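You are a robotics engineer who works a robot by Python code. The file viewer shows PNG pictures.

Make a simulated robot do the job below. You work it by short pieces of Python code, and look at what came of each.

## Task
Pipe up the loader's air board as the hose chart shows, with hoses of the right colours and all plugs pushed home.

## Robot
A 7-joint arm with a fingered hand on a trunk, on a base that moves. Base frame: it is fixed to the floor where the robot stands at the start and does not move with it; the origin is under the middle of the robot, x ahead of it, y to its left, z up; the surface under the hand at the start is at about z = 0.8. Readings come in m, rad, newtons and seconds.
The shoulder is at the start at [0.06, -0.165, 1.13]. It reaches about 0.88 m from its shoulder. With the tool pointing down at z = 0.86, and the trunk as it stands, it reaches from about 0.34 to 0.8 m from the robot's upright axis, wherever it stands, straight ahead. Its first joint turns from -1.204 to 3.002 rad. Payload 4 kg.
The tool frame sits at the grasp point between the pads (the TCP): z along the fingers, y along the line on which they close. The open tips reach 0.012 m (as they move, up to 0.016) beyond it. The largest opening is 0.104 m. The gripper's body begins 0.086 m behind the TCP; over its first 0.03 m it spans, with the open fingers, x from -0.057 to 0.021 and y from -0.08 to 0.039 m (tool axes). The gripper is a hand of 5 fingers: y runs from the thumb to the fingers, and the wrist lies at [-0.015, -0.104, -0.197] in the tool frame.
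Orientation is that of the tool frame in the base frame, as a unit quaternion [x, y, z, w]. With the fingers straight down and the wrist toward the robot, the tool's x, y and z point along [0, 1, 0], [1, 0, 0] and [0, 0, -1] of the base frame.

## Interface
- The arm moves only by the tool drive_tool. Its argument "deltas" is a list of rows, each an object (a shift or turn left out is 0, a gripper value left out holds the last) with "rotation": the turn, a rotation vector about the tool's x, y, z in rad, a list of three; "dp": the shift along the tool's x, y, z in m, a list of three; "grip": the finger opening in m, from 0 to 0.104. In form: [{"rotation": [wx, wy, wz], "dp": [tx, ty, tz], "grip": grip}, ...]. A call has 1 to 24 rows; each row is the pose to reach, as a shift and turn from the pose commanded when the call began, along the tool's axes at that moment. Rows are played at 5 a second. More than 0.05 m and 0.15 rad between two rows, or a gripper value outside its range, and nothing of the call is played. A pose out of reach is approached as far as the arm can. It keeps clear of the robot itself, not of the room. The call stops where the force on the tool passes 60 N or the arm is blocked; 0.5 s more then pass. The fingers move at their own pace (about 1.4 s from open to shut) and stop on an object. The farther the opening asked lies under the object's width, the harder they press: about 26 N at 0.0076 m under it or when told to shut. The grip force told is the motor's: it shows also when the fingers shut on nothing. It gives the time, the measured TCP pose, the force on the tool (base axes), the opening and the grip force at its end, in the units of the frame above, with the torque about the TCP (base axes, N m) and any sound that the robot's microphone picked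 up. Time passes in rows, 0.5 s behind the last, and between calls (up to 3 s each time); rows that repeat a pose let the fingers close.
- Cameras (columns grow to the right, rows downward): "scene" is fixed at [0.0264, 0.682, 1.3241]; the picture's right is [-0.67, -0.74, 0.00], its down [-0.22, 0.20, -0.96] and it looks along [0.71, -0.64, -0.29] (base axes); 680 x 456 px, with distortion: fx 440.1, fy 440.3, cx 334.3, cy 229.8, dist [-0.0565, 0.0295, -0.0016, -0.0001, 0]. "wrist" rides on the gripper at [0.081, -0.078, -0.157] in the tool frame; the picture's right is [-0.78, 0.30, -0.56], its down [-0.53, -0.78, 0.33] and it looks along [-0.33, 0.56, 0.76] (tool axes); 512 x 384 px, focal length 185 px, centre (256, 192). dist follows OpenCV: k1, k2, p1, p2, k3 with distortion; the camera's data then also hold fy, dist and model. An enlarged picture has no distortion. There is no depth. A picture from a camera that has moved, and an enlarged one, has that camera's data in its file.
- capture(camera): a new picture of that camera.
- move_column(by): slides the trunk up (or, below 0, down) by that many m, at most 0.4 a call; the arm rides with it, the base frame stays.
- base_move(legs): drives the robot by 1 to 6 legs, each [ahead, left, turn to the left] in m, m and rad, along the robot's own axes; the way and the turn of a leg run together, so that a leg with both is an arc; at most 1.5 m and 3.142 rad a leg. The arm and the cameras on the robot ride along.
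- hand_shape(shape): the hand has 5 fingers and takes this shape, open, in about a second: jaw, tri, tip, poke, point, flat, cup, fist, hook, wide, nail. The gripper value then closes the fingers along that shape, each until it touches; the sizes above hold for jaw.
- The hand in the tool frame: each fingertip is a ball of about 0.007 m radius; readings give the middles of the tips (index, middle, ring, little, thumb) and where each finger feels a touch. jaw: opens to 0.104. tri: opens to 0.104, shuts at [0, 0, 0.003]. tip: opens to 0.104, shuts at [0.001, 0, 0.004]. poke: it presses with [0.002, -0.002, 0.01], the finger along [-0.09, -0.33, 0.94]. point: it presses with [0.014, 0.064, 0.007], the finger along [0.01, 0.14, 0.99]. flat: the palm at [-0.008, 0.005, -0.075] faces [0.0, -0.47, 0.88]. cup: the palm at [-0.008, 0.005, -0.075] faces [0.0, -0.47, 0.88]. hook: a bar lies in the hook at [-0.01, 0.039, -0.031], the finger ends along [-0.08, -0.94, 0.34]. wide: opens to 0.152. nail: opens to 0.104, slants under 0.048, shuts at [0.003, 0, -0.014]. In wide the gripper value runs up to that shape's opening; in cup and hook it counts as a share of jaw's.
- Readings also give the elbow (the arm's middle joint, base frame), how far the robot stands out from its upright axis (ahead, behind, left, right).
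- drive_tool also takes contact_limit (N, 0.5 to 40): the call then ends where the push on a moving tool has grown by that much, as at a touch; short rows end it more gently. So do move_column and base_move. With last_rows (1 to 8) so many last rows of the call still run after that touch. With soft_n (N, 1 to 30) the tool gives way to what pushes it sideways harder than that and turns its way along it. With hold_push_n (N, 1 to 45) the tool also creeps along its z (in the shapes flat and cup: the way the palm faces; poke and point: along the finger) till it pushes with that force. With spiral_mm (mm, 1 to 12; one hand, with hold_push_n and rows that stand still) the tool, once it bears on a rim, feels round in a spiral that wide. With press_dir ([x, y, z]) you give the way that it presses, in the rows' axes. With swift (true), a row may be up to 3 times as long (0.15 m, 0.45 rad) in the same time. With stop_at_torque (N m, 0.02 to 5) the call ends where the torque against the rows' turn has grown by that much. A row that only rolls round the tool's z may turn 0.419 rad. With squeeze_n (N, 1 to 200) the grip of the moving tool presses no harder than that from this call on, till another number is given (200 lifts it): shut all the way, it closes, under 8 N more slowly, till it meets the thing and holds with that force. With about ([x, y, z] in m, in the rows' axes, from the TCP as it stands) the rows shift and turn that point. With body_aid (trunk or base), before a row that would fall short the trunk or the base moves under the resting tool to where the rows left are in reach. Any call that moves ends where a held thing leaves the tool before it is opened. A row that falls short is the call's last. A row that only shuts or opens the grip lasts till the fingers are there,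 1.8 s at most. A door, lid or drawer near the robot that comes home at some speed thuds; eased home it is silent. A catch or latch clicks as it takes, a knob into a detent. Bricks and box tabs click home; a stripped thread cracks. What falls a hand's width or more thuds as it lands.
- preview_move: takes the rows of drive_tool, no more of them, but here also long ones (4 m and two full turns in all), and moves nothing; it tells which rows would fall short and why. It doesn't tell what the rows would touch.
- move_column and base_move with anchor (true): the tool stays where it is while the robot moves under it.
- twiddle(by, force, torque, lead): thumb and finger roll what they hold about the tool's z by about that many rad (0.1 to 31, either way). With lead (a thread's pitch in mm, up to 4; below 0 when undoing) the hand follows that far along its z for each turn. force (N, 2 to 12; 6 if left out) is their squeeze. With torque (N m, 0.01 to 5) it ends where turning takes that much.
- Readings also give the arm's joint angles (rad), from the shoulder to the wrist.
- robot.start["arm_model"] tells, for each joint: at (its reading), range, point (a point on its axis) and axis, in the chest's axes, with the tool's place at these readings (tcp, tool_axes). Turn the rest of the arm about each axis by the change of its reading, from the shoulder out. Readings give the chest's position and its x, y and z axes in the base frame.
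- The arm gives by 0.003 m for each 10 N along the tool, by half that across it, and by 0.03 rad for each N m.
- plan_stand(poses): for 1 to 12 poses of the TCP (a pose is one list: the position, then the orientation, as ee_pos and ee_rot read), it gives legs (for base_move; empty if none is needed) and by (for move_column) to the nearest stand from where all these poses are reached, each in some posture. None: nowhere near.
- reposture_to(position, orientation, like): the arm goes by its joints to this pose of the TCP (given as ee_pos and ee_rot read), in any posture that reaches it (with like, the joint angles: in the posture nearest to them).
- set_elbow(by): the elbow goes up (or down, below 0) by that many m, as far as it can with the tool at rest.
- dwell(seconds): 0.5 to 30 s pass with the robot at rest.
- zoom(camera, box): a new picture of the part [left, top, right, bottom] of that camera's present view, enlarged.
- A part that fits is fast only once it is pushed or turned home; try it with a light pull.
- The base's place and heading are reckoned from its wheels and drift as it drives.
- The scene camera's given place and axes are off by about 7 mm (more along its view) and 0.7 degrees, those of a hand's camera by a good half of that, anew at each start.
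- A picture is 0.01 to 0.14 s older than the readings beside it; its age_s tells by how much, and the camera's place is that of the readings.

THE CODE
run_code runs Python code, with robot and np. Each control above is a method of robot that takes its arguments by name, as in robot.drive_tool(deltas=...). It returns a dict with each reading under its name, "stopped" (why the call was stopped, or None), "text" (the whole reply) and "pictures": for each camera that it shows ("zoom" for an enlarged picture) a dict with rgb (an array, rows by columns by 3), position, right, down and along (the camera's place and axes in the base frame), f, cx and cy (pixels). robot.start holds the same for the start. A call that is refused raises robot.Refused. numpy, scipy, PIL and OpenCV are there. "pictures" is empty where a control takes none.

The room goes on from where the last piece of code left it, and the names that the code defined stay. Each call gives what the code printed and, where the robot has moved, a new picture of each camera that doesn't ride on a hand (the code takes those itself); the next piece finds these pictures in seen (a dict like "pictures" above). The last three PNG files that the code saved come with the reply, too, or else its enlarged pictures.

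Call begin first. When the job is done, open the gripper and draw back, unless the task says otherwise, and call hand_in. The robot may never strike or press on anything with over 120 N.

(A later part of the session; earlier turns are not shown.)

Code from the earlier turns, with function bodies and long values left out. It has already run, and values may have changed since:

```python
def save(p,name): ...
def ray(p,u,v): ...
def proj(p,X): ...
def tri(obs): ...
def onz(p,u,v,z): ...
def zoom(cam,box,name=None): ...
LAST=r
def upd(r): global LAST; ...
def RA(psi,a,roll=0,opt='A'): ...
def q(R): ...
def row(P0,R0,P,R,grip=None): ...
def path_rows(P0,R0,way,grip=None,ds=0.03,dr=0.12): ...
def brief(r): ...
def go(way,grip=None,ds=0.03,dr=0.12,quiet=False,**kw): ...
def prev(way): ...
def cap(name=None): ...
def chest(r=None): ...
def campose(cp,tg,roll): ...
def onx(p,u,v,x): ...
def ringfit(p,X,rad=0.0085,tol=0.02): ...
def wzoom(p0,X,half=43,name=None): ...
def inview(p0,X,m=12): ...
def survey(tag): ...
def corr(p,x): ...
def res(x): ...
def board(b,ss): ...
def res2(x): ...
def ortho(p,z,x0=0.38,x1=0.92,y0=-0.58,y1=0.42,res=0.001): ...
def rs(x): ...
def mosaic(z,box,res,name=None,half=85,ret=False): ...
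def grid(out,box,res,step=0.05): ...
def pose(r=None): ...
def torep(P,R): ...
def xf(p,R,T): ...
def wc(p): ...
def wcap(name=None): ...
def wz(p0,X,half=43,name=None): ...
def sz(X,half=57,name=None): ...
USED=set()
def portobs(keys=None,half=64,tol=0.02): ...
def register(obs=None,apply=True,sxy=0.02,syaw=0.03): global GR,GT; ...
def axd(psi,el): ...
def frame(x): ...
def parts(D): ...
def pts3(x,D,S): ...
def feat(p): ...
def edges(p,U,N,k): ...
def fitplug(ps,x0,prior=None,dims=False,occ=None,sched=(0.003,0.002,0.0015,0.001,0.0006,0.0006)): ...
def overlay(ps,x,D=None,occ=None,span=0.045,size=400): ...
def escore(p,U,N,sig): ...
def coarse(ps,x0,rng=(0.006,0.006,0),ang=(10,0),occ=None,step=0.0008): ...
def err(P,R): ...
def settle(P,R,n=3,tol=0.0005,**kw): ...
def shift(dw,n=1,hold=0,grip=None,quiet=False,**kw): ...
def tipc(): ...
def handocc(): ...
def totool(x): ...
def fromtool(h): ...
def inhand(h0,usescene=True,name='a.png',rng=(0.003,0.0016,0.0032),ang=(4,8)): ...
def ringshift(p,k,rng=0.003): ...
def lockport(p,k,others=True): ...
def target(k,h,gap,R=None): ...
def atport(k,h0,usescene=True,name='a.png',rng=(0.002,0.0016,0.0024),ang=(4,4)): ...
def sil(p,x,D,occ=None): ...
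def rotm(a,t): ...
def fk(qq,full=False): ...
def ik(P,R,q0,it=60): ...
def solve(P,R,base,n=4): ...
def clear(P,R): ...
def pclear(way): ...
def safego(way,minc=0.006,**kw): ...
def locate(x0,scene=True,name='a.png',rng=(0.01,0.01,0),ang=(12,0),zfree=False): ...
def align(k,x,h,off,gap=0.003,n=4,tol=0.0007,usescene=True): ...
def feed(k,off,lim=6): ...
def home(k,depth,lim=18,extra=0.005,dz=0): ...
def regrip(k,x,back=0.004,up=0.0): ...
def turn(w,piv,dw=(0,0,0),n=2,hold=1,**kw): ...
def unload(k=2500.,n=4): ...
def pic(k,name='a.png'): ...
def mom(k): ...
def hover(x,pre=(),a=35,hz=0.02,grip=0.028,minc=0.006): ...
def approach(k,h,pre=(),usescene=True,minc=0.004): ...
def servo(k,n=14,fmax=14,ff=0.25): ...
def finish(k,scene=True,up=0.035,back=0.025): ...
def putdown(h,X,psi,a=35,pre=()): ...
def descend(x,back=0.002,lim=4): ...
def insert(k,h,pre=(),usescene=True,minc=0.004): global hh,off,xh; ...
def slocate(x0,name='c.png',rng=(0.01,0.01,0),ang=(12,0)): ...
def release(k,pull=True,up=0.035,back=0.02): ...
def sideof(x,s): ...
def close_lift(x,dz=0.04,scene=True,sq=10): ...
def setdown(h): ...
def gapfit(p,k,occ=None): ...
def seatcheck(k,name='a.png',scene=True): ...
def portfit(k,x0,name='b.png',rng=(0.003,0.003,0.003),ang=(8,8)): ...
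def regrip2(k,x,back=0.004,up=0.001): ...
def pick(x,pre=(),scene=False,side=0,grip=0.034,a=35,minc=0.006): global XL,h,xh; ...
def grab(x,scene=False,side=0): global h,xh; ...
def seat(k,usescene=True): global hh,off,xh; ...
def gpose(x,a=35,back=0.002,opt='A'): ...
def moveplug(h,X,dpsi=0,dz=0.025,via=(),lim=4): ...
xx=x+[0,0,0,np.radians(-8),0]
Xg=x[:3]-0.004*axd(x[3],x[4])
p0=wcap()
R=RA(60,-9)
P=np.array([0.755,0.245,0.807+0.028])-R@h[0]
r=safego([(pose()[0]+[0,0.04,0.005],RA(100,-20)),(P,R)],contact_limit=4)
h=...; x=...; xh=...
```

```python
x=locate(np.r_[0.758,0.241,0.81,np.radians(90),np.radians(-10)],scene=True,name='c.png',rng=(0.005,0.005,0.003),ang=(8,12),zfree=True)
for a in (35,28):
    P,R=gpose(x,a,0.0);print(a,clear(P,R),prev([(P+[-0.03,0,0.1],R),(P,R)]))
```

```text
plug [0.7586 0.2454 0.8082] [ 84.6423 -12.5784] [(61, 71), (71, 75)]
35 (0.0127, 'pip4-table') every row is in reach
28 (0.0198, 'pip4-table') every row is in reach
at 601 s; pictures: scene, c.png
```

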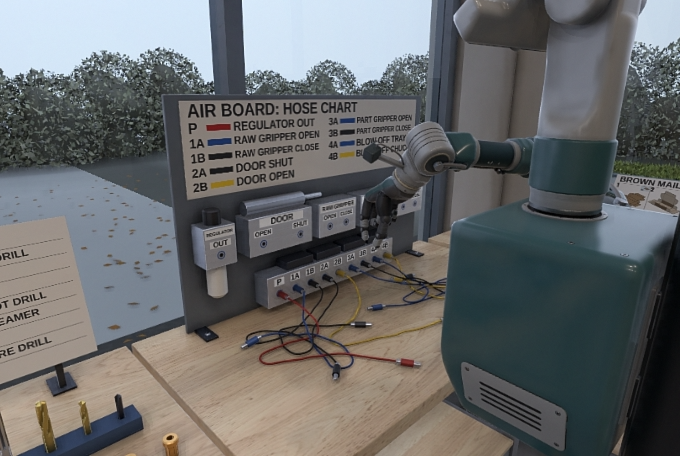

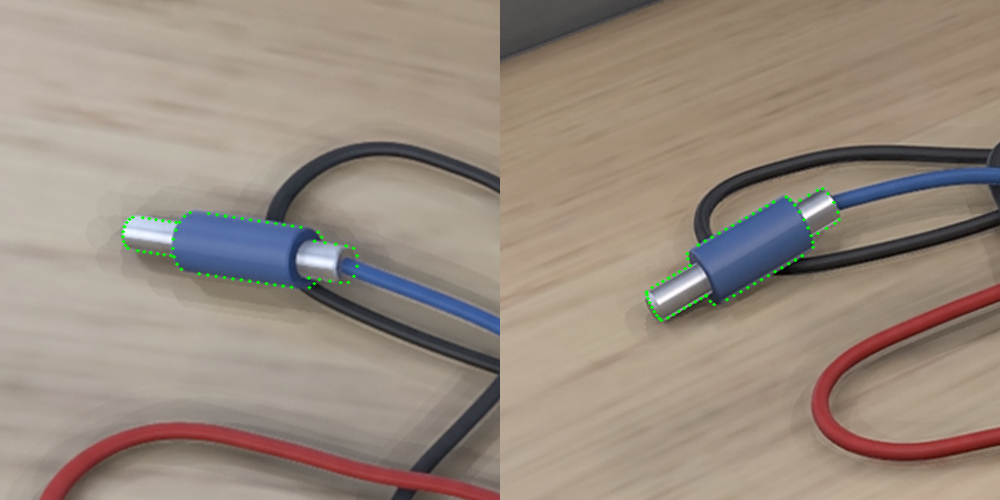

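```python
P,R=gpose(x,29,0.0)
safego([(P+[-0.03,0,0.1],R),(P+[0,0,0.02],R)],grip=0.031); upd(robot.dwell(seconds=0.5))
x=locate(x,scene=True,name='c.png',rng=(0.003,0.003,0.0016),ang=(4,4),zfree=True)
e=descend(x,back=0.0,lim=3)
p0=wcap();wz(p0,x[:3],50,'b.png')
if abs(e[2])<0.004:
    xh,h=close_lift(x,dz=0.04,scene=True);r=upd(robot.drive_tool(deltas=[{'grip':0.0}]*3,squeeze_n=20))
```

```text
clear (0.0363, 'pip-face')
t 604.0 pos [0.7556, 0.239, 0.8314] F [-0.1, -0.6, 0.2] T [-0.01, -0.02, -0.03] w 0.0273 gf 0.1 q [1.382, 0.586, -1.73, 1.648, -2.405, 0.742, -1.426]  
plug [0.7581 0.2465 0.8084] [ 83.9059 -13.738 ] [(49, 49), (44, 53)]
t 607.0 pos [0.7593, 0.2388, 0.8152] F [-0.2, -0.4, 1.8] T [-0.03, -0.03, -0.06] w 0.0298 gf 0.0 q [1.347, 0.572, -1.73, 1.614, -2.442, 0.721, -1.415] STOP stopped in row 5: the force on the tool changed by as much as was asked; the commanded pose now lies on the row's line, as far along as the tool got
   > stopped in row 5: the force on the tool changed by as much as was asked; the commanded pose now lies on the row's line, as far along as the tool got
tip-target along,left,up [-0.8 -3.   3.6] [-0.2, -0.4, 1.8] 0.0298 None
t 609.8 pos [0.7595, 0.239, 0.8157] F [1.35, -0.34, 2.39] T [-0.02, -0.01, 0.0] w 0.0046 gf 10.0 q [1.349, 0.572, -1.73, 1.614, -2.442, 0.723, -1.415]  
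   > touch: [[0.0005, 0.0082, 0.0044], -, -, -, [-0.001, -0.0062, 0.0036]]
t 612.2 pos [0.7593, 0.2385, 0.8532] F [-0.5, -0.7, 0.6] T [0.01, -0.04, -0.01] w 0.0046 gf 9.9 q [1.417, 0.593, -1.712, 1.663, -2.358, 0.771, -1.45]  
   > touch: [[0.0011, 0.0077, 0.0048], -, -, -, [-0.0005, -0.0076, 0.0033]]
[ 0.001   0.0124  0.0054  0.     -0.0122  0.0026] span 0.024779023386727734
plug [0.7614 0.2429 0.8464] [83.1737 -2.9388] tool [-0.0036  0.0006  0.0058] [0.849  0.0252 0.5278] ym 0.0001 [(40, 41), (42, 46)]
at 615 s; pictures: scene, c.png, b.png, a.png
```

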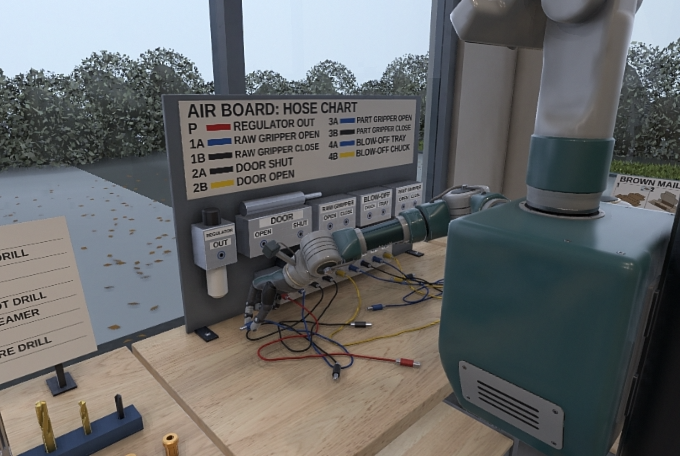

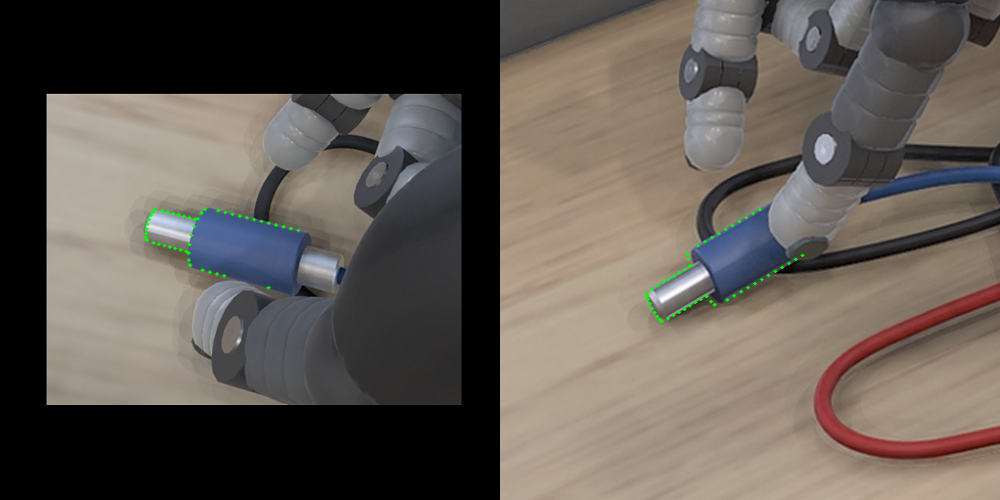

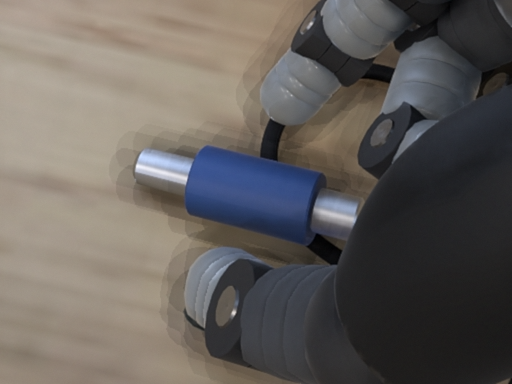

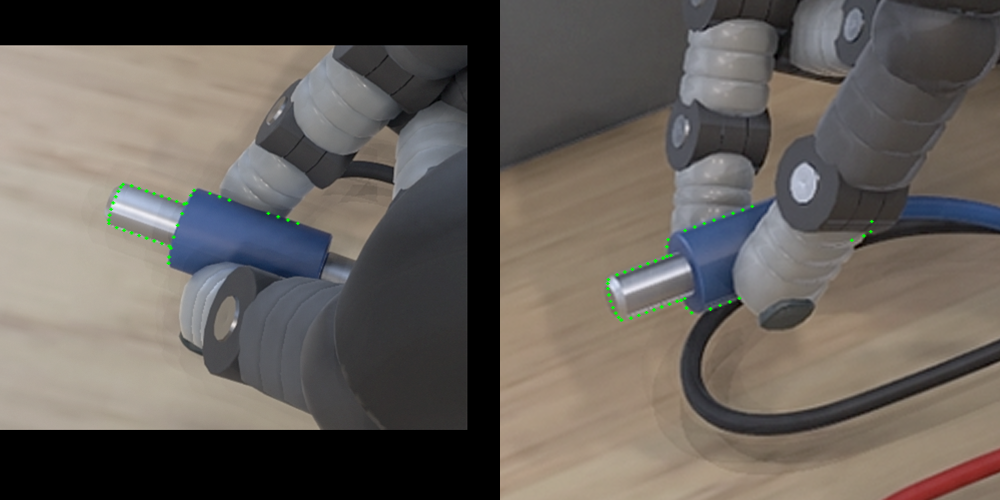

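```python
r=safego([([0.745,0.21,0.90],RA(60,30)),([0.735,0.12,0.95],RA(25,32))],contact_limit=4)
if r and not r['stopped']:
    res_=approach('RO',h,pre=[([0.745,0.02,0.99],RA(0,33))])
    if res_: xh,hh,off=res_
zoom('scene',[230,170,450,400],'b.png')
```

```text
clear (0.0415, 'pip-face')
t 622.8 pos [0.7319, 0.1166, 0.9508] F [-0.2, 0.1, -0.8] T [0.02, -0.05, -0.01] w 0.0031 gf 20.2 q [1.475, 0.641, -1.538, 1.944, -2.464, 1.759, -0.599]  
   > touch: [[0.0016, 0.0082, 0.0051], -, -, -, [0.0003, -0.0063, 0.0031]]
clear (0.0765, 'pip-face')
t 631.5 pos [0.7758, -0.065, 1.0044] F [0.0, 0.1, -1.3] T [0.01, -0.03, -0.03] w 0.0033 gf 20.3 q [1.775, 0.846, -1.77, 1.733, -2.262, 1.674, -0.572]  
   > touch: [[0.0013, 0.0076, 0.0053], -, -, -, [-0.0005, -0.0059, 0.003]]
plug [ 0.778  -0.0609  1.0005] [3.4529 4.4048] tool [-0.002   0.0007  0.0034] [ 0.8819 -0.0126  0.4712] ym 0.0006 [(37, 46), (39, 43)]
clear (0.0405, 'pip-face')
  ring [('RO', [0.5, -1.4], 0.24)]
  ring [('DS', [0.1, 0.1], 0.6), ('RO', [-0.2, 0.5], 0.28)]
RO tip (in,left,up) mm [-9.5  1.1 -0.1] yaw,el [ 0.8 -0.3] tool [-0.0023 -0.0007  0.0031] [ 0.8804 -0.0229  0.4736] ym 0.0006 [(44, 45), (36, 42)]
  ring [('RO', [1.1, -2.1], 0.21)]
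  ring [('DS', [0.1, 0.1], 0.6), ('RO', [-0.1, 0.5], 0.18)]
RO tip (in,left,up) mm [-6.2 -0.5 -0.7] yaw,el [ 0.9 -0.6] tool [-0.0013 -0.0005  0.0039] [ 0.8772 -0.0239  0.4795] ym 0.0006 [(41, 46), (36, 42)]
  ring [('RO', [1.2, -0.6], 0.17)]
  ring [('DS', [0.1, -0.0], 0.6), ('RO', [-0.3, 0.1], 0.29)]
RO tip (in,left,up) mm [-4.   0.4  0.2] yaw,el [ 1.5 -0.6] tool [-0.0013  0.0005  0.0033] [ 0.877  -0.0339  0.4792] ym 0.0005 [(39, 47), (39, 41)]
clear (0.0359, 'pip-face') (0.0249, 'pip-face')
at 637 s; pictures: scene, c.png, a.png, b.png
```

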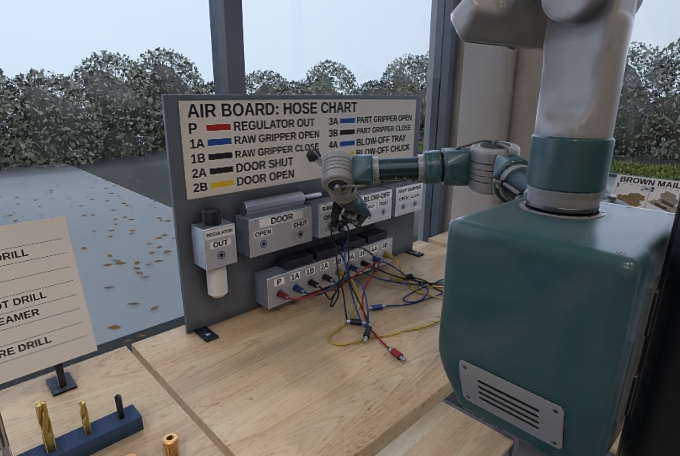

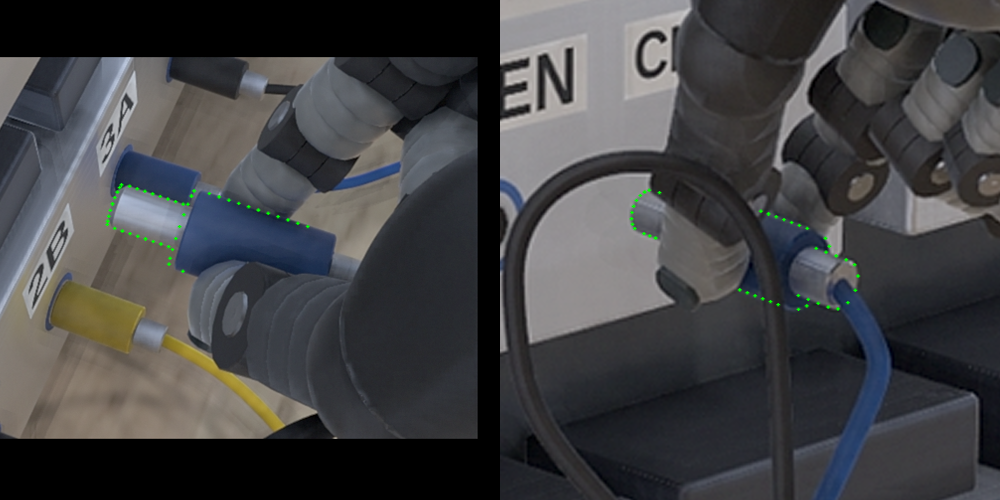

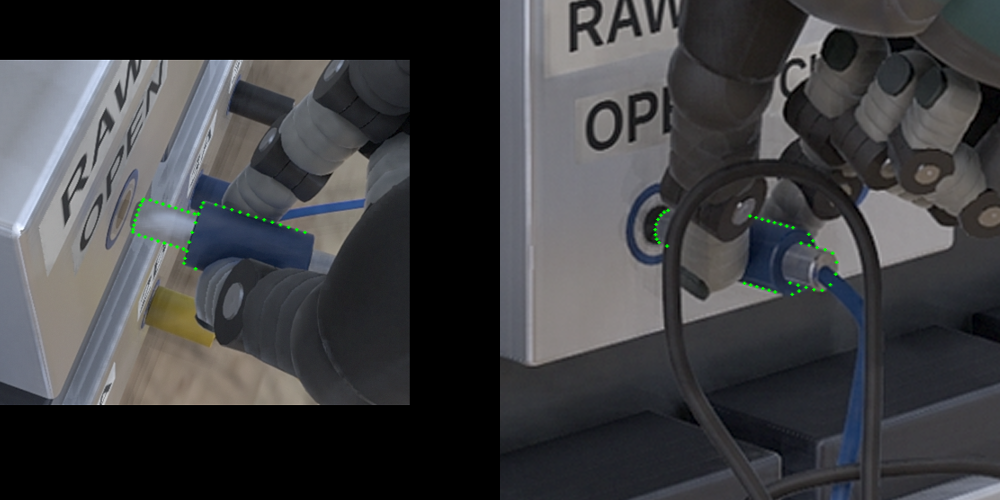

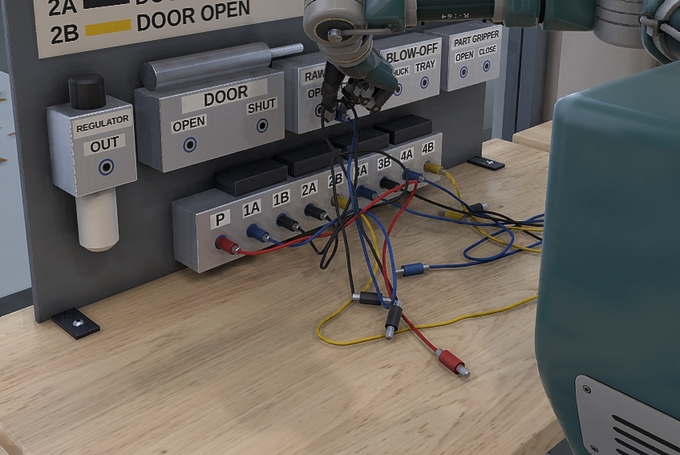

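```python
print(USED)
r=upd(robot.dwell(seconds=1.0));brief(r)
xh,hh,off=atport('RO',hh,name='a.png')
zoom('scene',[280,200,420,294],'b.png');zoom('scene',[280,275,420,369],'c.png')
```

```text
{'3A', 'P', '1B', '4B', '4A', '2B', '1A', '2A', '3B'}
t 638.3 pos [0.8137, -0.064, 0.9937] F [-0.2, 0.03, -0.41] T [0.01, -0.03, 0.03] w 0.0028 gf 20.0 q [1.749, 0.723, -1.766, 1.494, -2.21, 1.649, -0.674]  
   > touch: [[0.0012, 0.0082, 0.0049], -, -, -, [-0.0012, -0.0061, 0.0028]]
  ring [('RO', [1.2, -0.6], 0.18)]
  ring [('DS', [0.1, -0.0], 0.6), ('RO', [-0.3, 0.0], 0.3)]
RO tip (in,left,up) mm [-4.1  0.5 -0.1] yaw,el [ 1.9 -0.7] tool [-0.0015  0.0005  0.0033] [ 0.8762 -0.0413  0.4802] ym 0.0005 [(40, 47), (39, 41)]
at 638 s; pictures: scene, a.png, b.png, c.png
```

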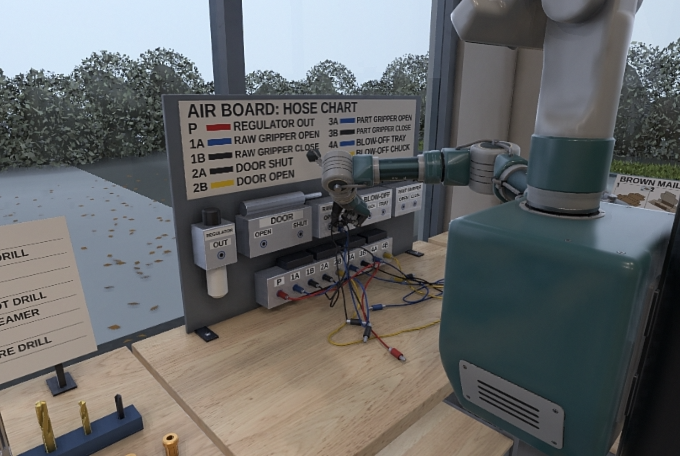

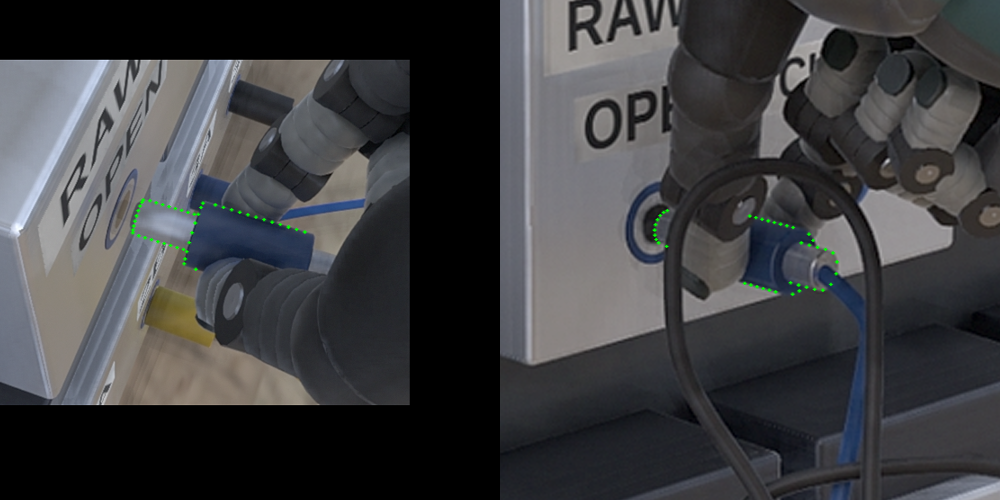

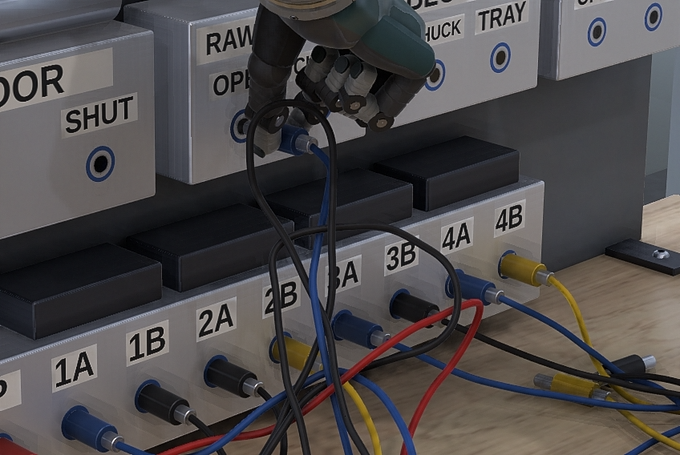

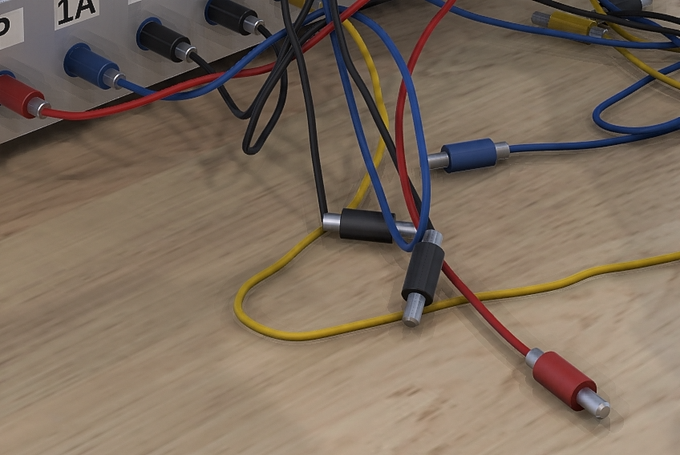

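```python
sn=seat('RO')
```

```text
t 641.1 pos [0.8239, -0.0651, 0.9957] F [-1.8, -1.5, -1.2] T [-0.04, 0.02, -0.04] w 0.0028 gf 19.7 q [1.744, 0.7, -1.765, 1.447, -2.21, 1.637, -0.693] STOP stopped in row 11: the force on the tool changed by as much as was asked; the commanded pose now lies on the row's line, as far along as the tool got
   > touch: [[0.0013, 0.0086, 0.0044], -, -, -, [-0.0007, -0.0058, 0.0035]]
   > stopped in row 11: the force on the tool changed by as much as was asked; the commanded pose now lies on the row's line, as far along as the tool got
tip depth by arm 6.1
no ring
  ring [('DS', [0.1, -0.0], 0.61), ('RO', [-0.3, 0.0], 0.17), ('RC', [0.1, 0.4], 0.19)]
RO tip (in,left,up) mm [ 3.5 -1.5 -1. ] yaw,el [ 2.7 -2.9] tool [-0.0045  0.0016  0.0038] [ 0.8563 -0.057   0.5133] ym 0.0009 [(24, 26), (27, 35)]
0 F [-3.7 -2.2 -1. ] m [ 0.03  0.   -0.01] d [ 0.7  0.5 -1.8] gf 19.9 tips [  1  12   5   0 -10   4]  
1 F [-6.3 -2.6 -1. ] m [ 0.02 -0.04 -0.04] d [1.7 0.2 0. ] gf 19.9 tips [  1  12   5  -2 -10   3]  
2 F [-8.2 -2.9 -0.4] m [-0.01 -0.01 -0.01] d [ 3.1  1.4 -1.2] gf 20.2 tips [  1  12   5  -1 -10   3]  
3 F [-10.   -3.5  -0.4] m [-0.01 -0.05 -0.03] d [ 4.3  1.4 -0.5] gf 19.7 tips [  1  12   5  -2 -10   3]  
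4 F [-11.8  -4.3   0.2] m [ 0.   -0.04 -0.07] d [ 5.1  1.6 -0.3] gf 20.2 tips [  1  12   5  -2 -10   3]  
5 F [-10.2  -5.6   0.1] m [-0.03 -0.03 -0.01] d [ 7.6  2.7 -0.9] gf 20.2 tips [ 1 12  5 -2 -9  3] snap 
final push [-11.6, -5.8, -0.5]
unloaded [1.31, -0.11, -0.73]
pull N 4.7 moved mm -1.6
t 654.9 pos [0.8057, -0.0646, 1.0304] F [-0.2, -0.3, 0.3] T [0.01, 0.01, 0.0] w 0.0275 gf 0.0 q [1.803, 0.735, -1.738, 1.517, -2.178, 1.709, -0.709]  
RO wrist gap mm 1.4 score 0.55 ring 0.08
RO scene gap mm 2.4 score 0.78 ring 0.07
at 655 s; pictures: scene, b.png, a.png, c.png
```

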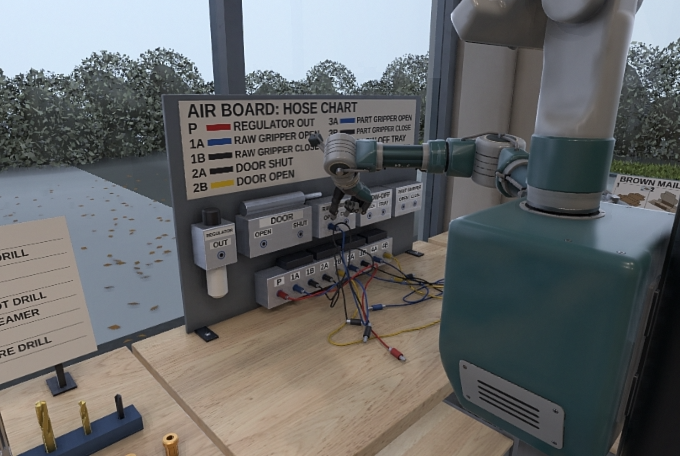

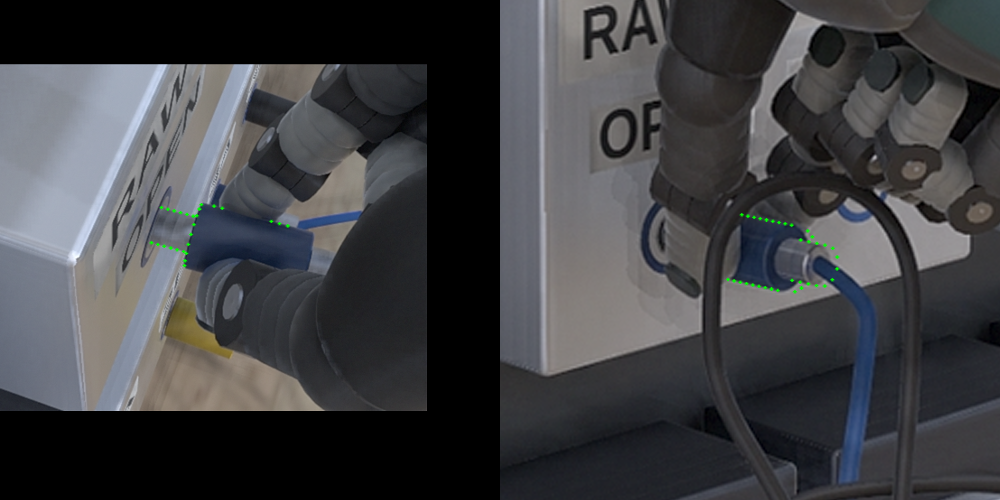

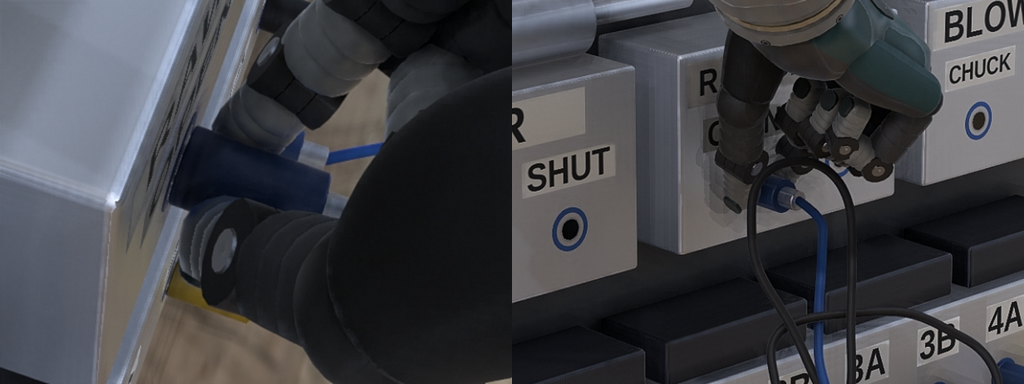

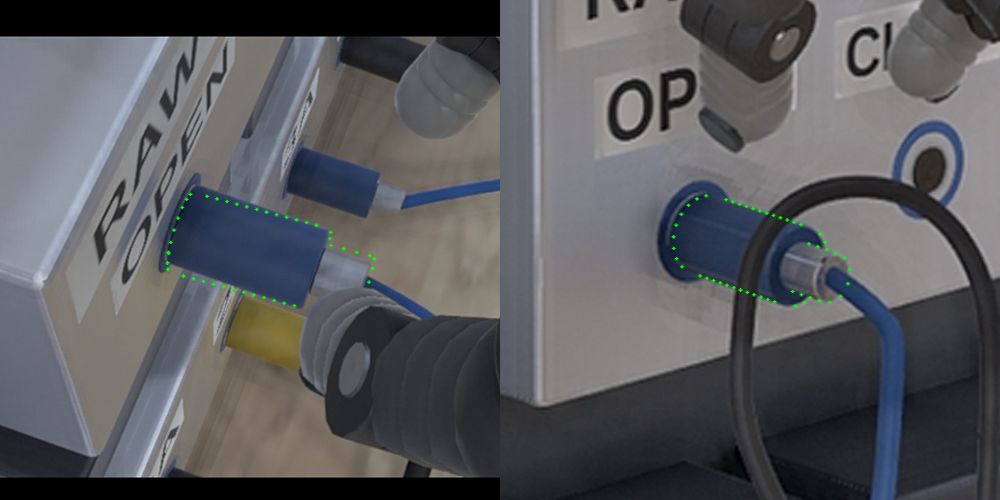

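```python
safego([([0.74,-0.06,1.09],RA(0,35)),([0.58,-0.10,1.08],RA(40,30))],contact_limit=5)
P,R=campose(np.array([0.47,-0.02,1.06]),[0.78,-0.19,0.86],0)
print(P,prev([(P,R)]))
safego([(P,R)],contact_limit=5)
p0=wcap('a.png');V_a=wz(p0,[0.72,-0.03,0.885],105,'b.png');S_a=sz([0.72,-0.03,0.89],110,'c.png')
```

```text
clear (0.0636, 'pip-face')
t 665.5 pos [0.5774, -0.1045, 1.0779] F [0.4, 0.7, -0.1] T [0.0, -0.01, 0.01] w 0.0275 gf 0.0 q [1.974, 1.613, -1.557, 2.361, -1.981, 1.452, -1.37]  
[ 0.6006 -0.0903  0.9363] would fall short: row 1 (row 1: joint 4, 5 at its end (1 is at the shoulder); short by 0.043 m and 0.14 rad; another posture of the arm reaches the last pose; with body_aid the robot looks for a place from which the rows are in reach)
NOT GOING (0.1363, 'pip4-table') would fall short: row 1 (row 1: joint 4, 5 at its end (1 is at the shoulder); short by 0.043 m and 0.14 rad; another posture of the arm reaches the last pose; with body_aid the robot looks for a place from which the rows are in reach)
at 665 s; pictures: scene, a.png, b.png, c.png
```

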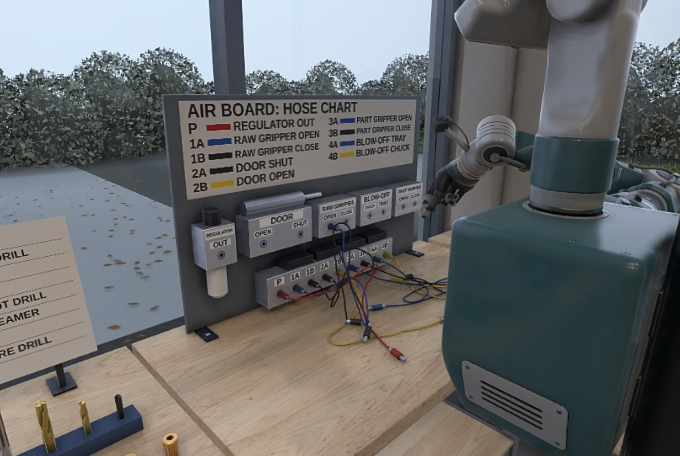

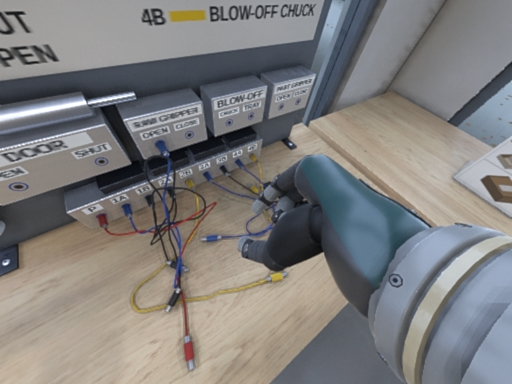

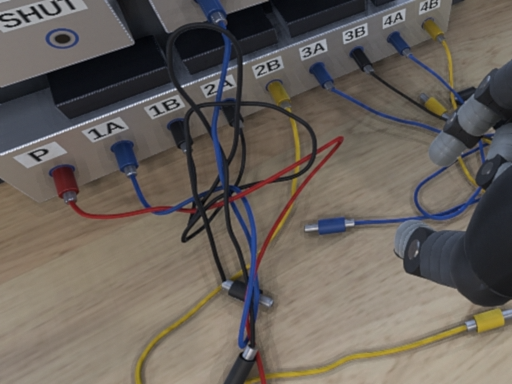

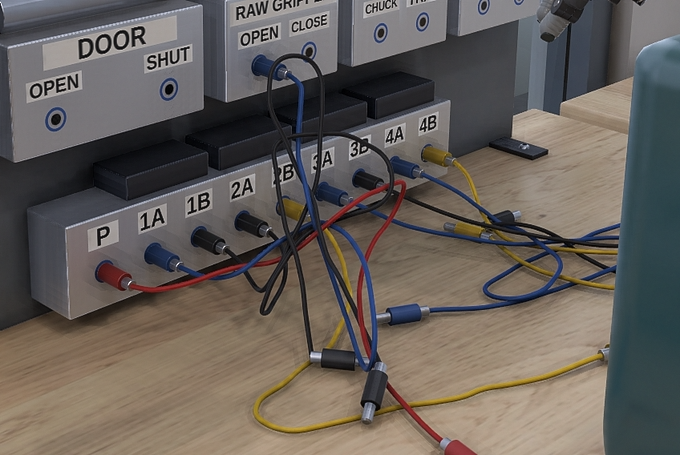

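```python
safego([([0.56,-0.07,0.99],RA(60,10))],contact_limit=5)
mosaic(0.807,(0.44,0.76,-0.12,0.20),0.0004,'a.png',half=50)
p0=wcap();V_a=wz(p0,[0.72,-0.02,0.89],130,'b.png');S_a=sz([0.63,0.03,0.83],57,'c.png')
```

```text
clear (0.2, 'pip-RO')
t 669.8 pos [0.559, -0.0736, 0.9916] F [0.1, -1.0, 0.2] T [0.0, -0.02, 0.01] w 0.0275 gf 0.0 q [1.819, 1.534, -1.639, 2.402, -2.039, 1.422, -1.677]
at 670 s; pictures: scene, a.png, b.png, c.png
```

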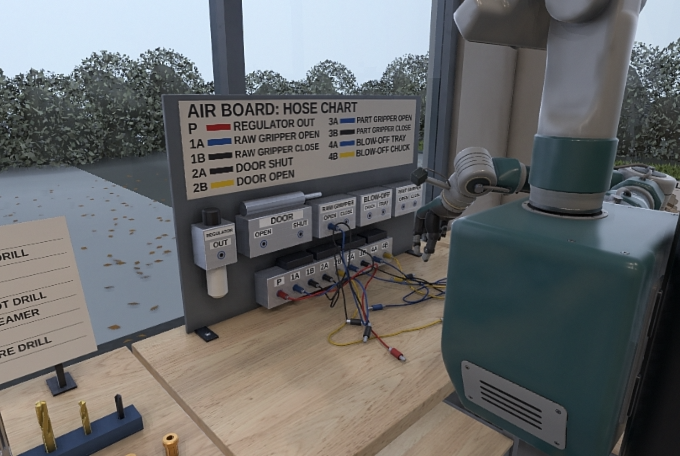

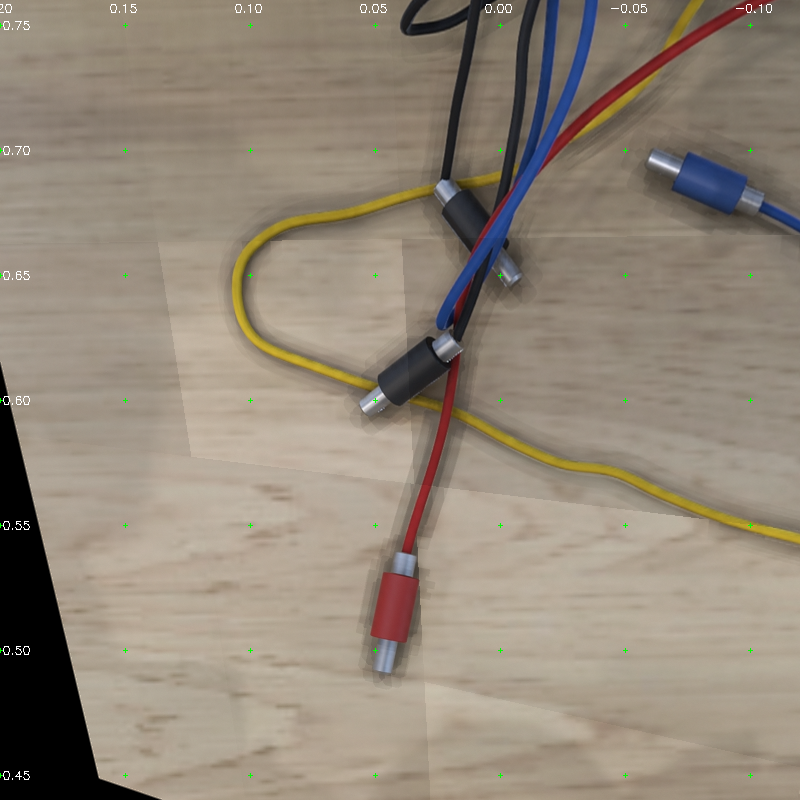

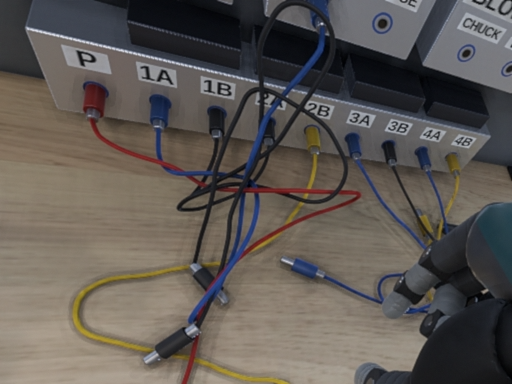

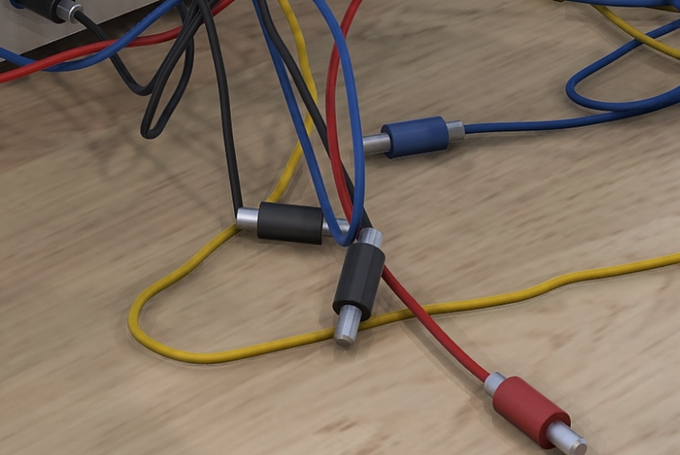

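```python
XB2=locate(np.r_[0.610,0.036,0.814,np.radians(130),np.radians(-20)],scene=True,name='a.png',rng=(0.006,0.006,0.005),ang=(12,12),zfree=True)
XA1=locate(np.r_[0.671,0.010,0.807,np.radians(-145),0],scene=True,name='b.png',rng=(0.006,0.006,0.002),ang=(8,8),zfree=True)
XR2=locate(np.r_[0.517,0.042,0.807,np.radians(170),0],scene=True,name='c.png',rng=(0.006,0.006,0.002),ang=(8,4),zfree=True)
```

```text
plug [0.6114 0.0387 0.8155] [120.5037 -27.063 ] [(49, 73), (68, 75)]
plug [0.6709 0.0147 0.8074] [-143.7803   -0.2772] [(62, 75), (60, 77)]
plug [0.5191 0.0467 0.8065] [168.4293   0.4635] [(78, 80), (49, 73)]
at 670 s; pictures: a.png, b.png, c.png
```

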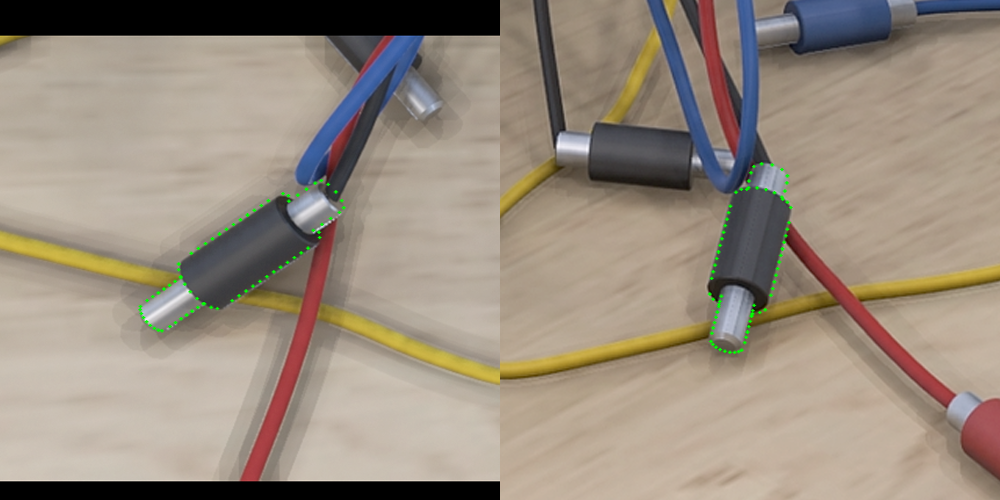

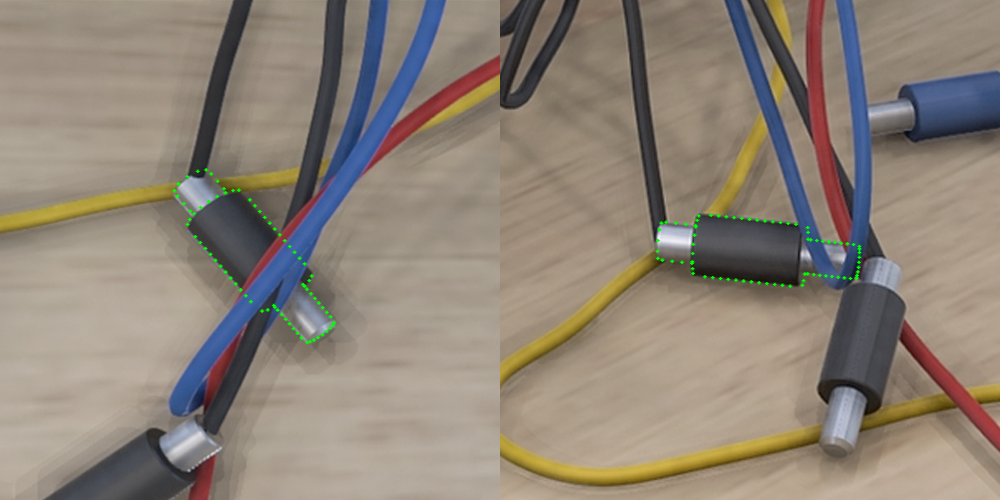

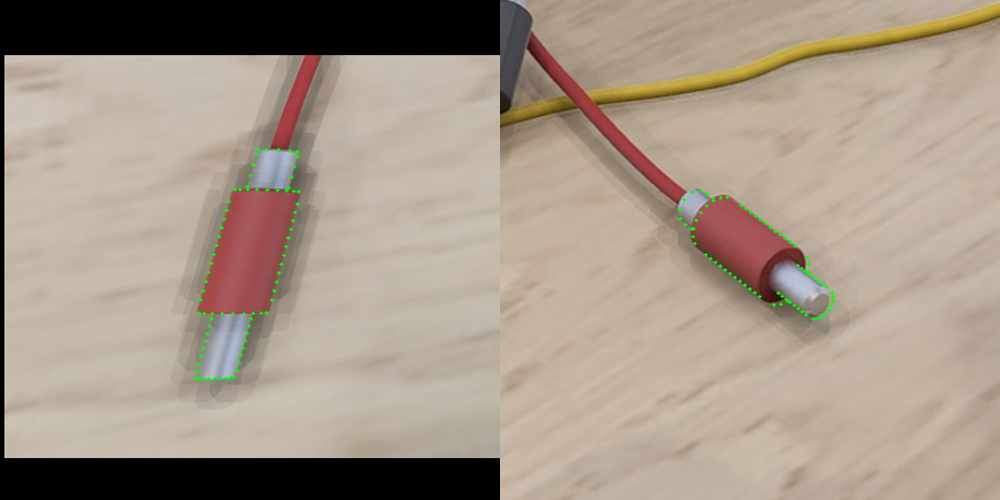

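```python
x=XB2.copy()
P,R=gpose(sideof(x,-0.002),8,0.0)
W=[([0.56,0.02,0.95],RA(100,5)),(P+[-0.01,0.005,0.06],R),(P+[0,0,0.02],R)]
print(prev(W+[(P,R)]))
r=safego(W,grip=0.023,contact_limit=4); upd(robot.dwell(seconds=0.5)); print(np.array(LAST['fingertips'])[[0,4]])
x=locate(x,scene=True,name='c.png',rng=(0.004,0.004,0.003),ang=(8,8),zfree=True);print(tipc()-x[:3]);sz(x[:3]+[0,0,0.04],90,'a.png')
```

```text
every row is in reach
clear (0.0629, 'pip-table')
t 679.2 pos [0.6108, 0.0341, 0.8378] F [0.3, -0.2, -0.3] T [-0.02, -0.03, 0.0] w 0.0229 gf 0.1 q [1.438, 1.227, -1.813, 2.039, -1.936, 0.621, -2.683]  
[[-0.0002  0.018   0.0035]
 [ 0.     -0.0196  0.003 ]]
plug [0.6116 0.0386 0.8162] [120.8363 -24.4729] [(52, 54), (66, 73)]
[0.0008 0.0004 0.0183]
at 680 s; pictures: scene, c.png, a.png
```

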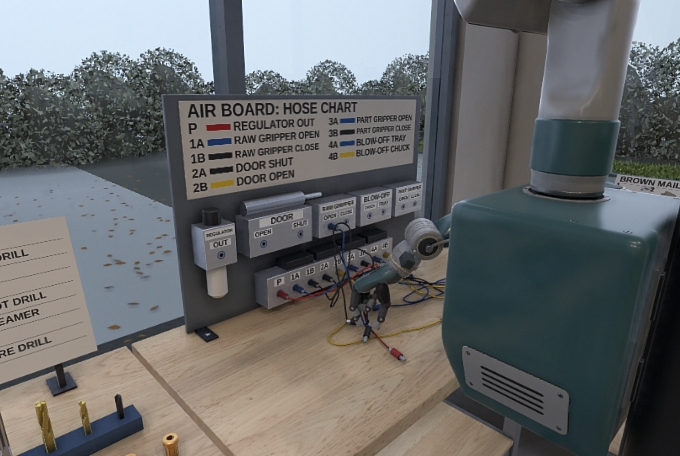

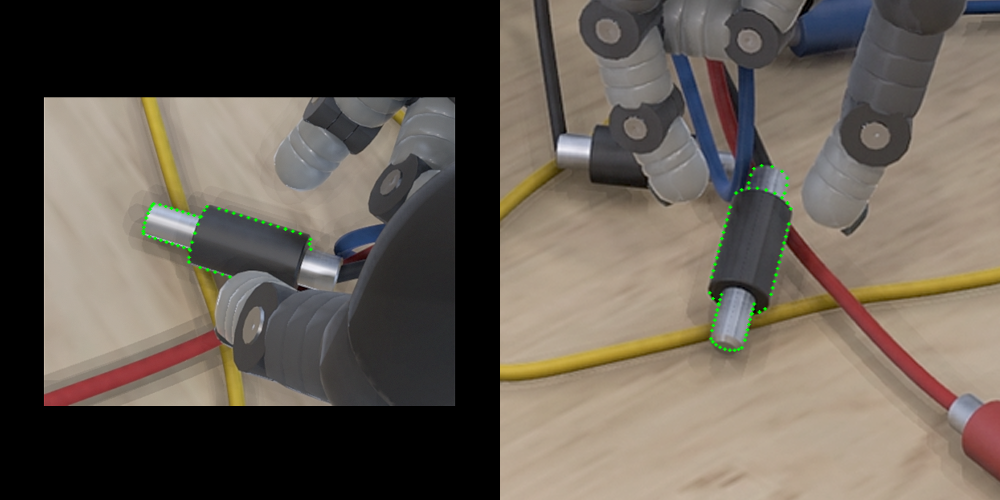

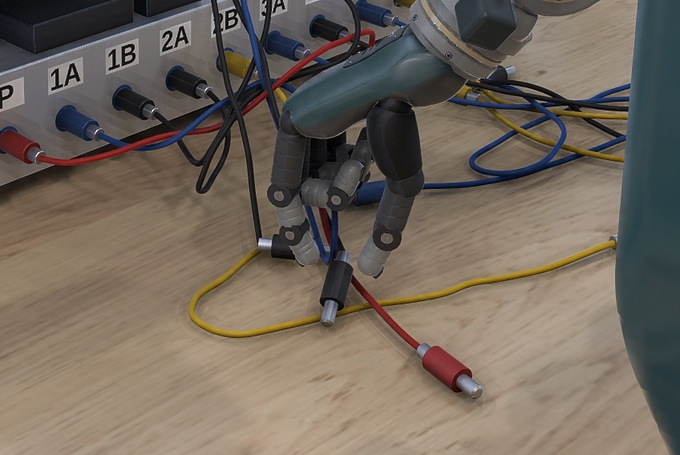

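```python
Xg=sideof(x,-0.002)[:3]
shift(Xg-tipc(),n=8,hold=2,contact_limit=3)
x=locate(x,scene=True,name='c.png',rng=(0.004,0.004,0.005),ang=(8,8),zfree=True);print(tipc()-x[:3],np.array(LAST['fingertips'])[[0,4]])
```

```text
t 681.9 pos [0.6117, 0.0348, 0.8189] F [-0.19, 0.24, 0.46] T [-0.02, 0.0, 0.03] w 0.0229 gf 0.0 q [1.398, 1.206, -1.82, 2.007, -1.977, 0.583, -2.667]  
plug [0.6137 0.0353 0.8164] [115.7815 -23.0074] [(51, 51), (58, 73)]
[-0.0003  0.0044 -0.0011] [[-0.0002  0.018   0.0035]
 [ 0.     -0.0196  0.003 ]]
at 682 s; pictures: scene, c.png
```

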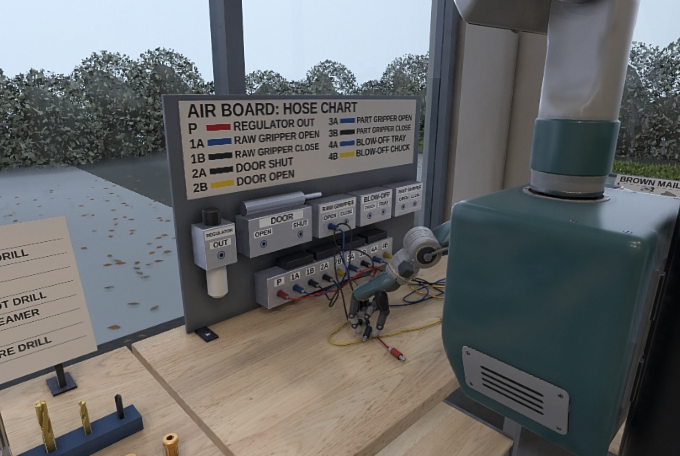

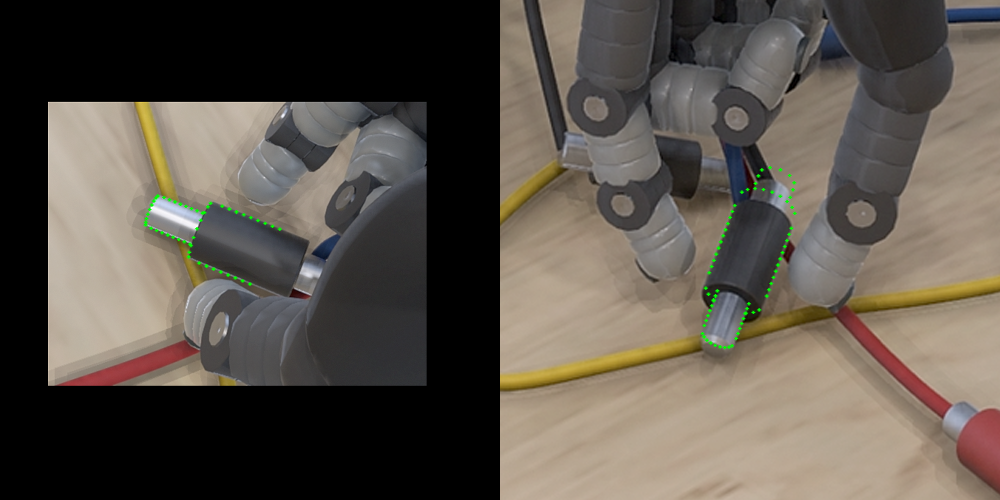

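```python
shift([0.0015,-0.0045,0.0005],n=2,hold=2,quiet=True)
x[2]-=0.001
r=upd(robot.drive_tool(deltas=[{'grip':0.0}]*8,squeeze_n=14)); brief(r)
h0=list(totool(x));f=np.array(r['fingertips']);h0[0][1]=(f[0,1]+f[4,1])/2+0.001
shift([-0.012,0.012,0.022],n=6,hold=2,contact_limit=4)
xh,h=inhand(h0,usescene=True,rng=(0.004,0.0024,0.0032),ang=(8,8));sz(xh[:3]+[0,0,0.02],90,'b.png')
```

```text
t 685.4 pos [0.6138, 0.0297, 0.8212] F [-0.02, -0.11, 0.23] T [-0.01, 0.03, -0.02] w 0.0091 gf 14.3 q [1.401, 1.213, -1.82, 2.002, -1.955, 0.581, -2.693]  
   > touch: [[0.0008, 0.0079, 0.0041], -, -, -, [-0.0002, -0.0064, 0.0024]]
t 687.2 pos [0.6012, 0.0412, 0.8427] F [0.42, 0.09, -0.19] T [0.0, -0.02, -0.01] w 0.009 gf 13.8 q [1.429, 1.232, -1.794, 2.079, -1.965, 0.642, -2.648]  
   > touch: [[0.0009, 0.0079, 0.0038], -, -, -, [0.0006, -0.0055, 0.0033]]
plug [0.6025 0.0481 0.8363] [122.5594 -18.8073] tool [0.0015 0.0007 0.0066] [ 0.8939 -0.0321  0.4471] ym 0.0002 [(43, 47), (46, 58)]
at 687 s; pictures: scene, a.png, b.png
```

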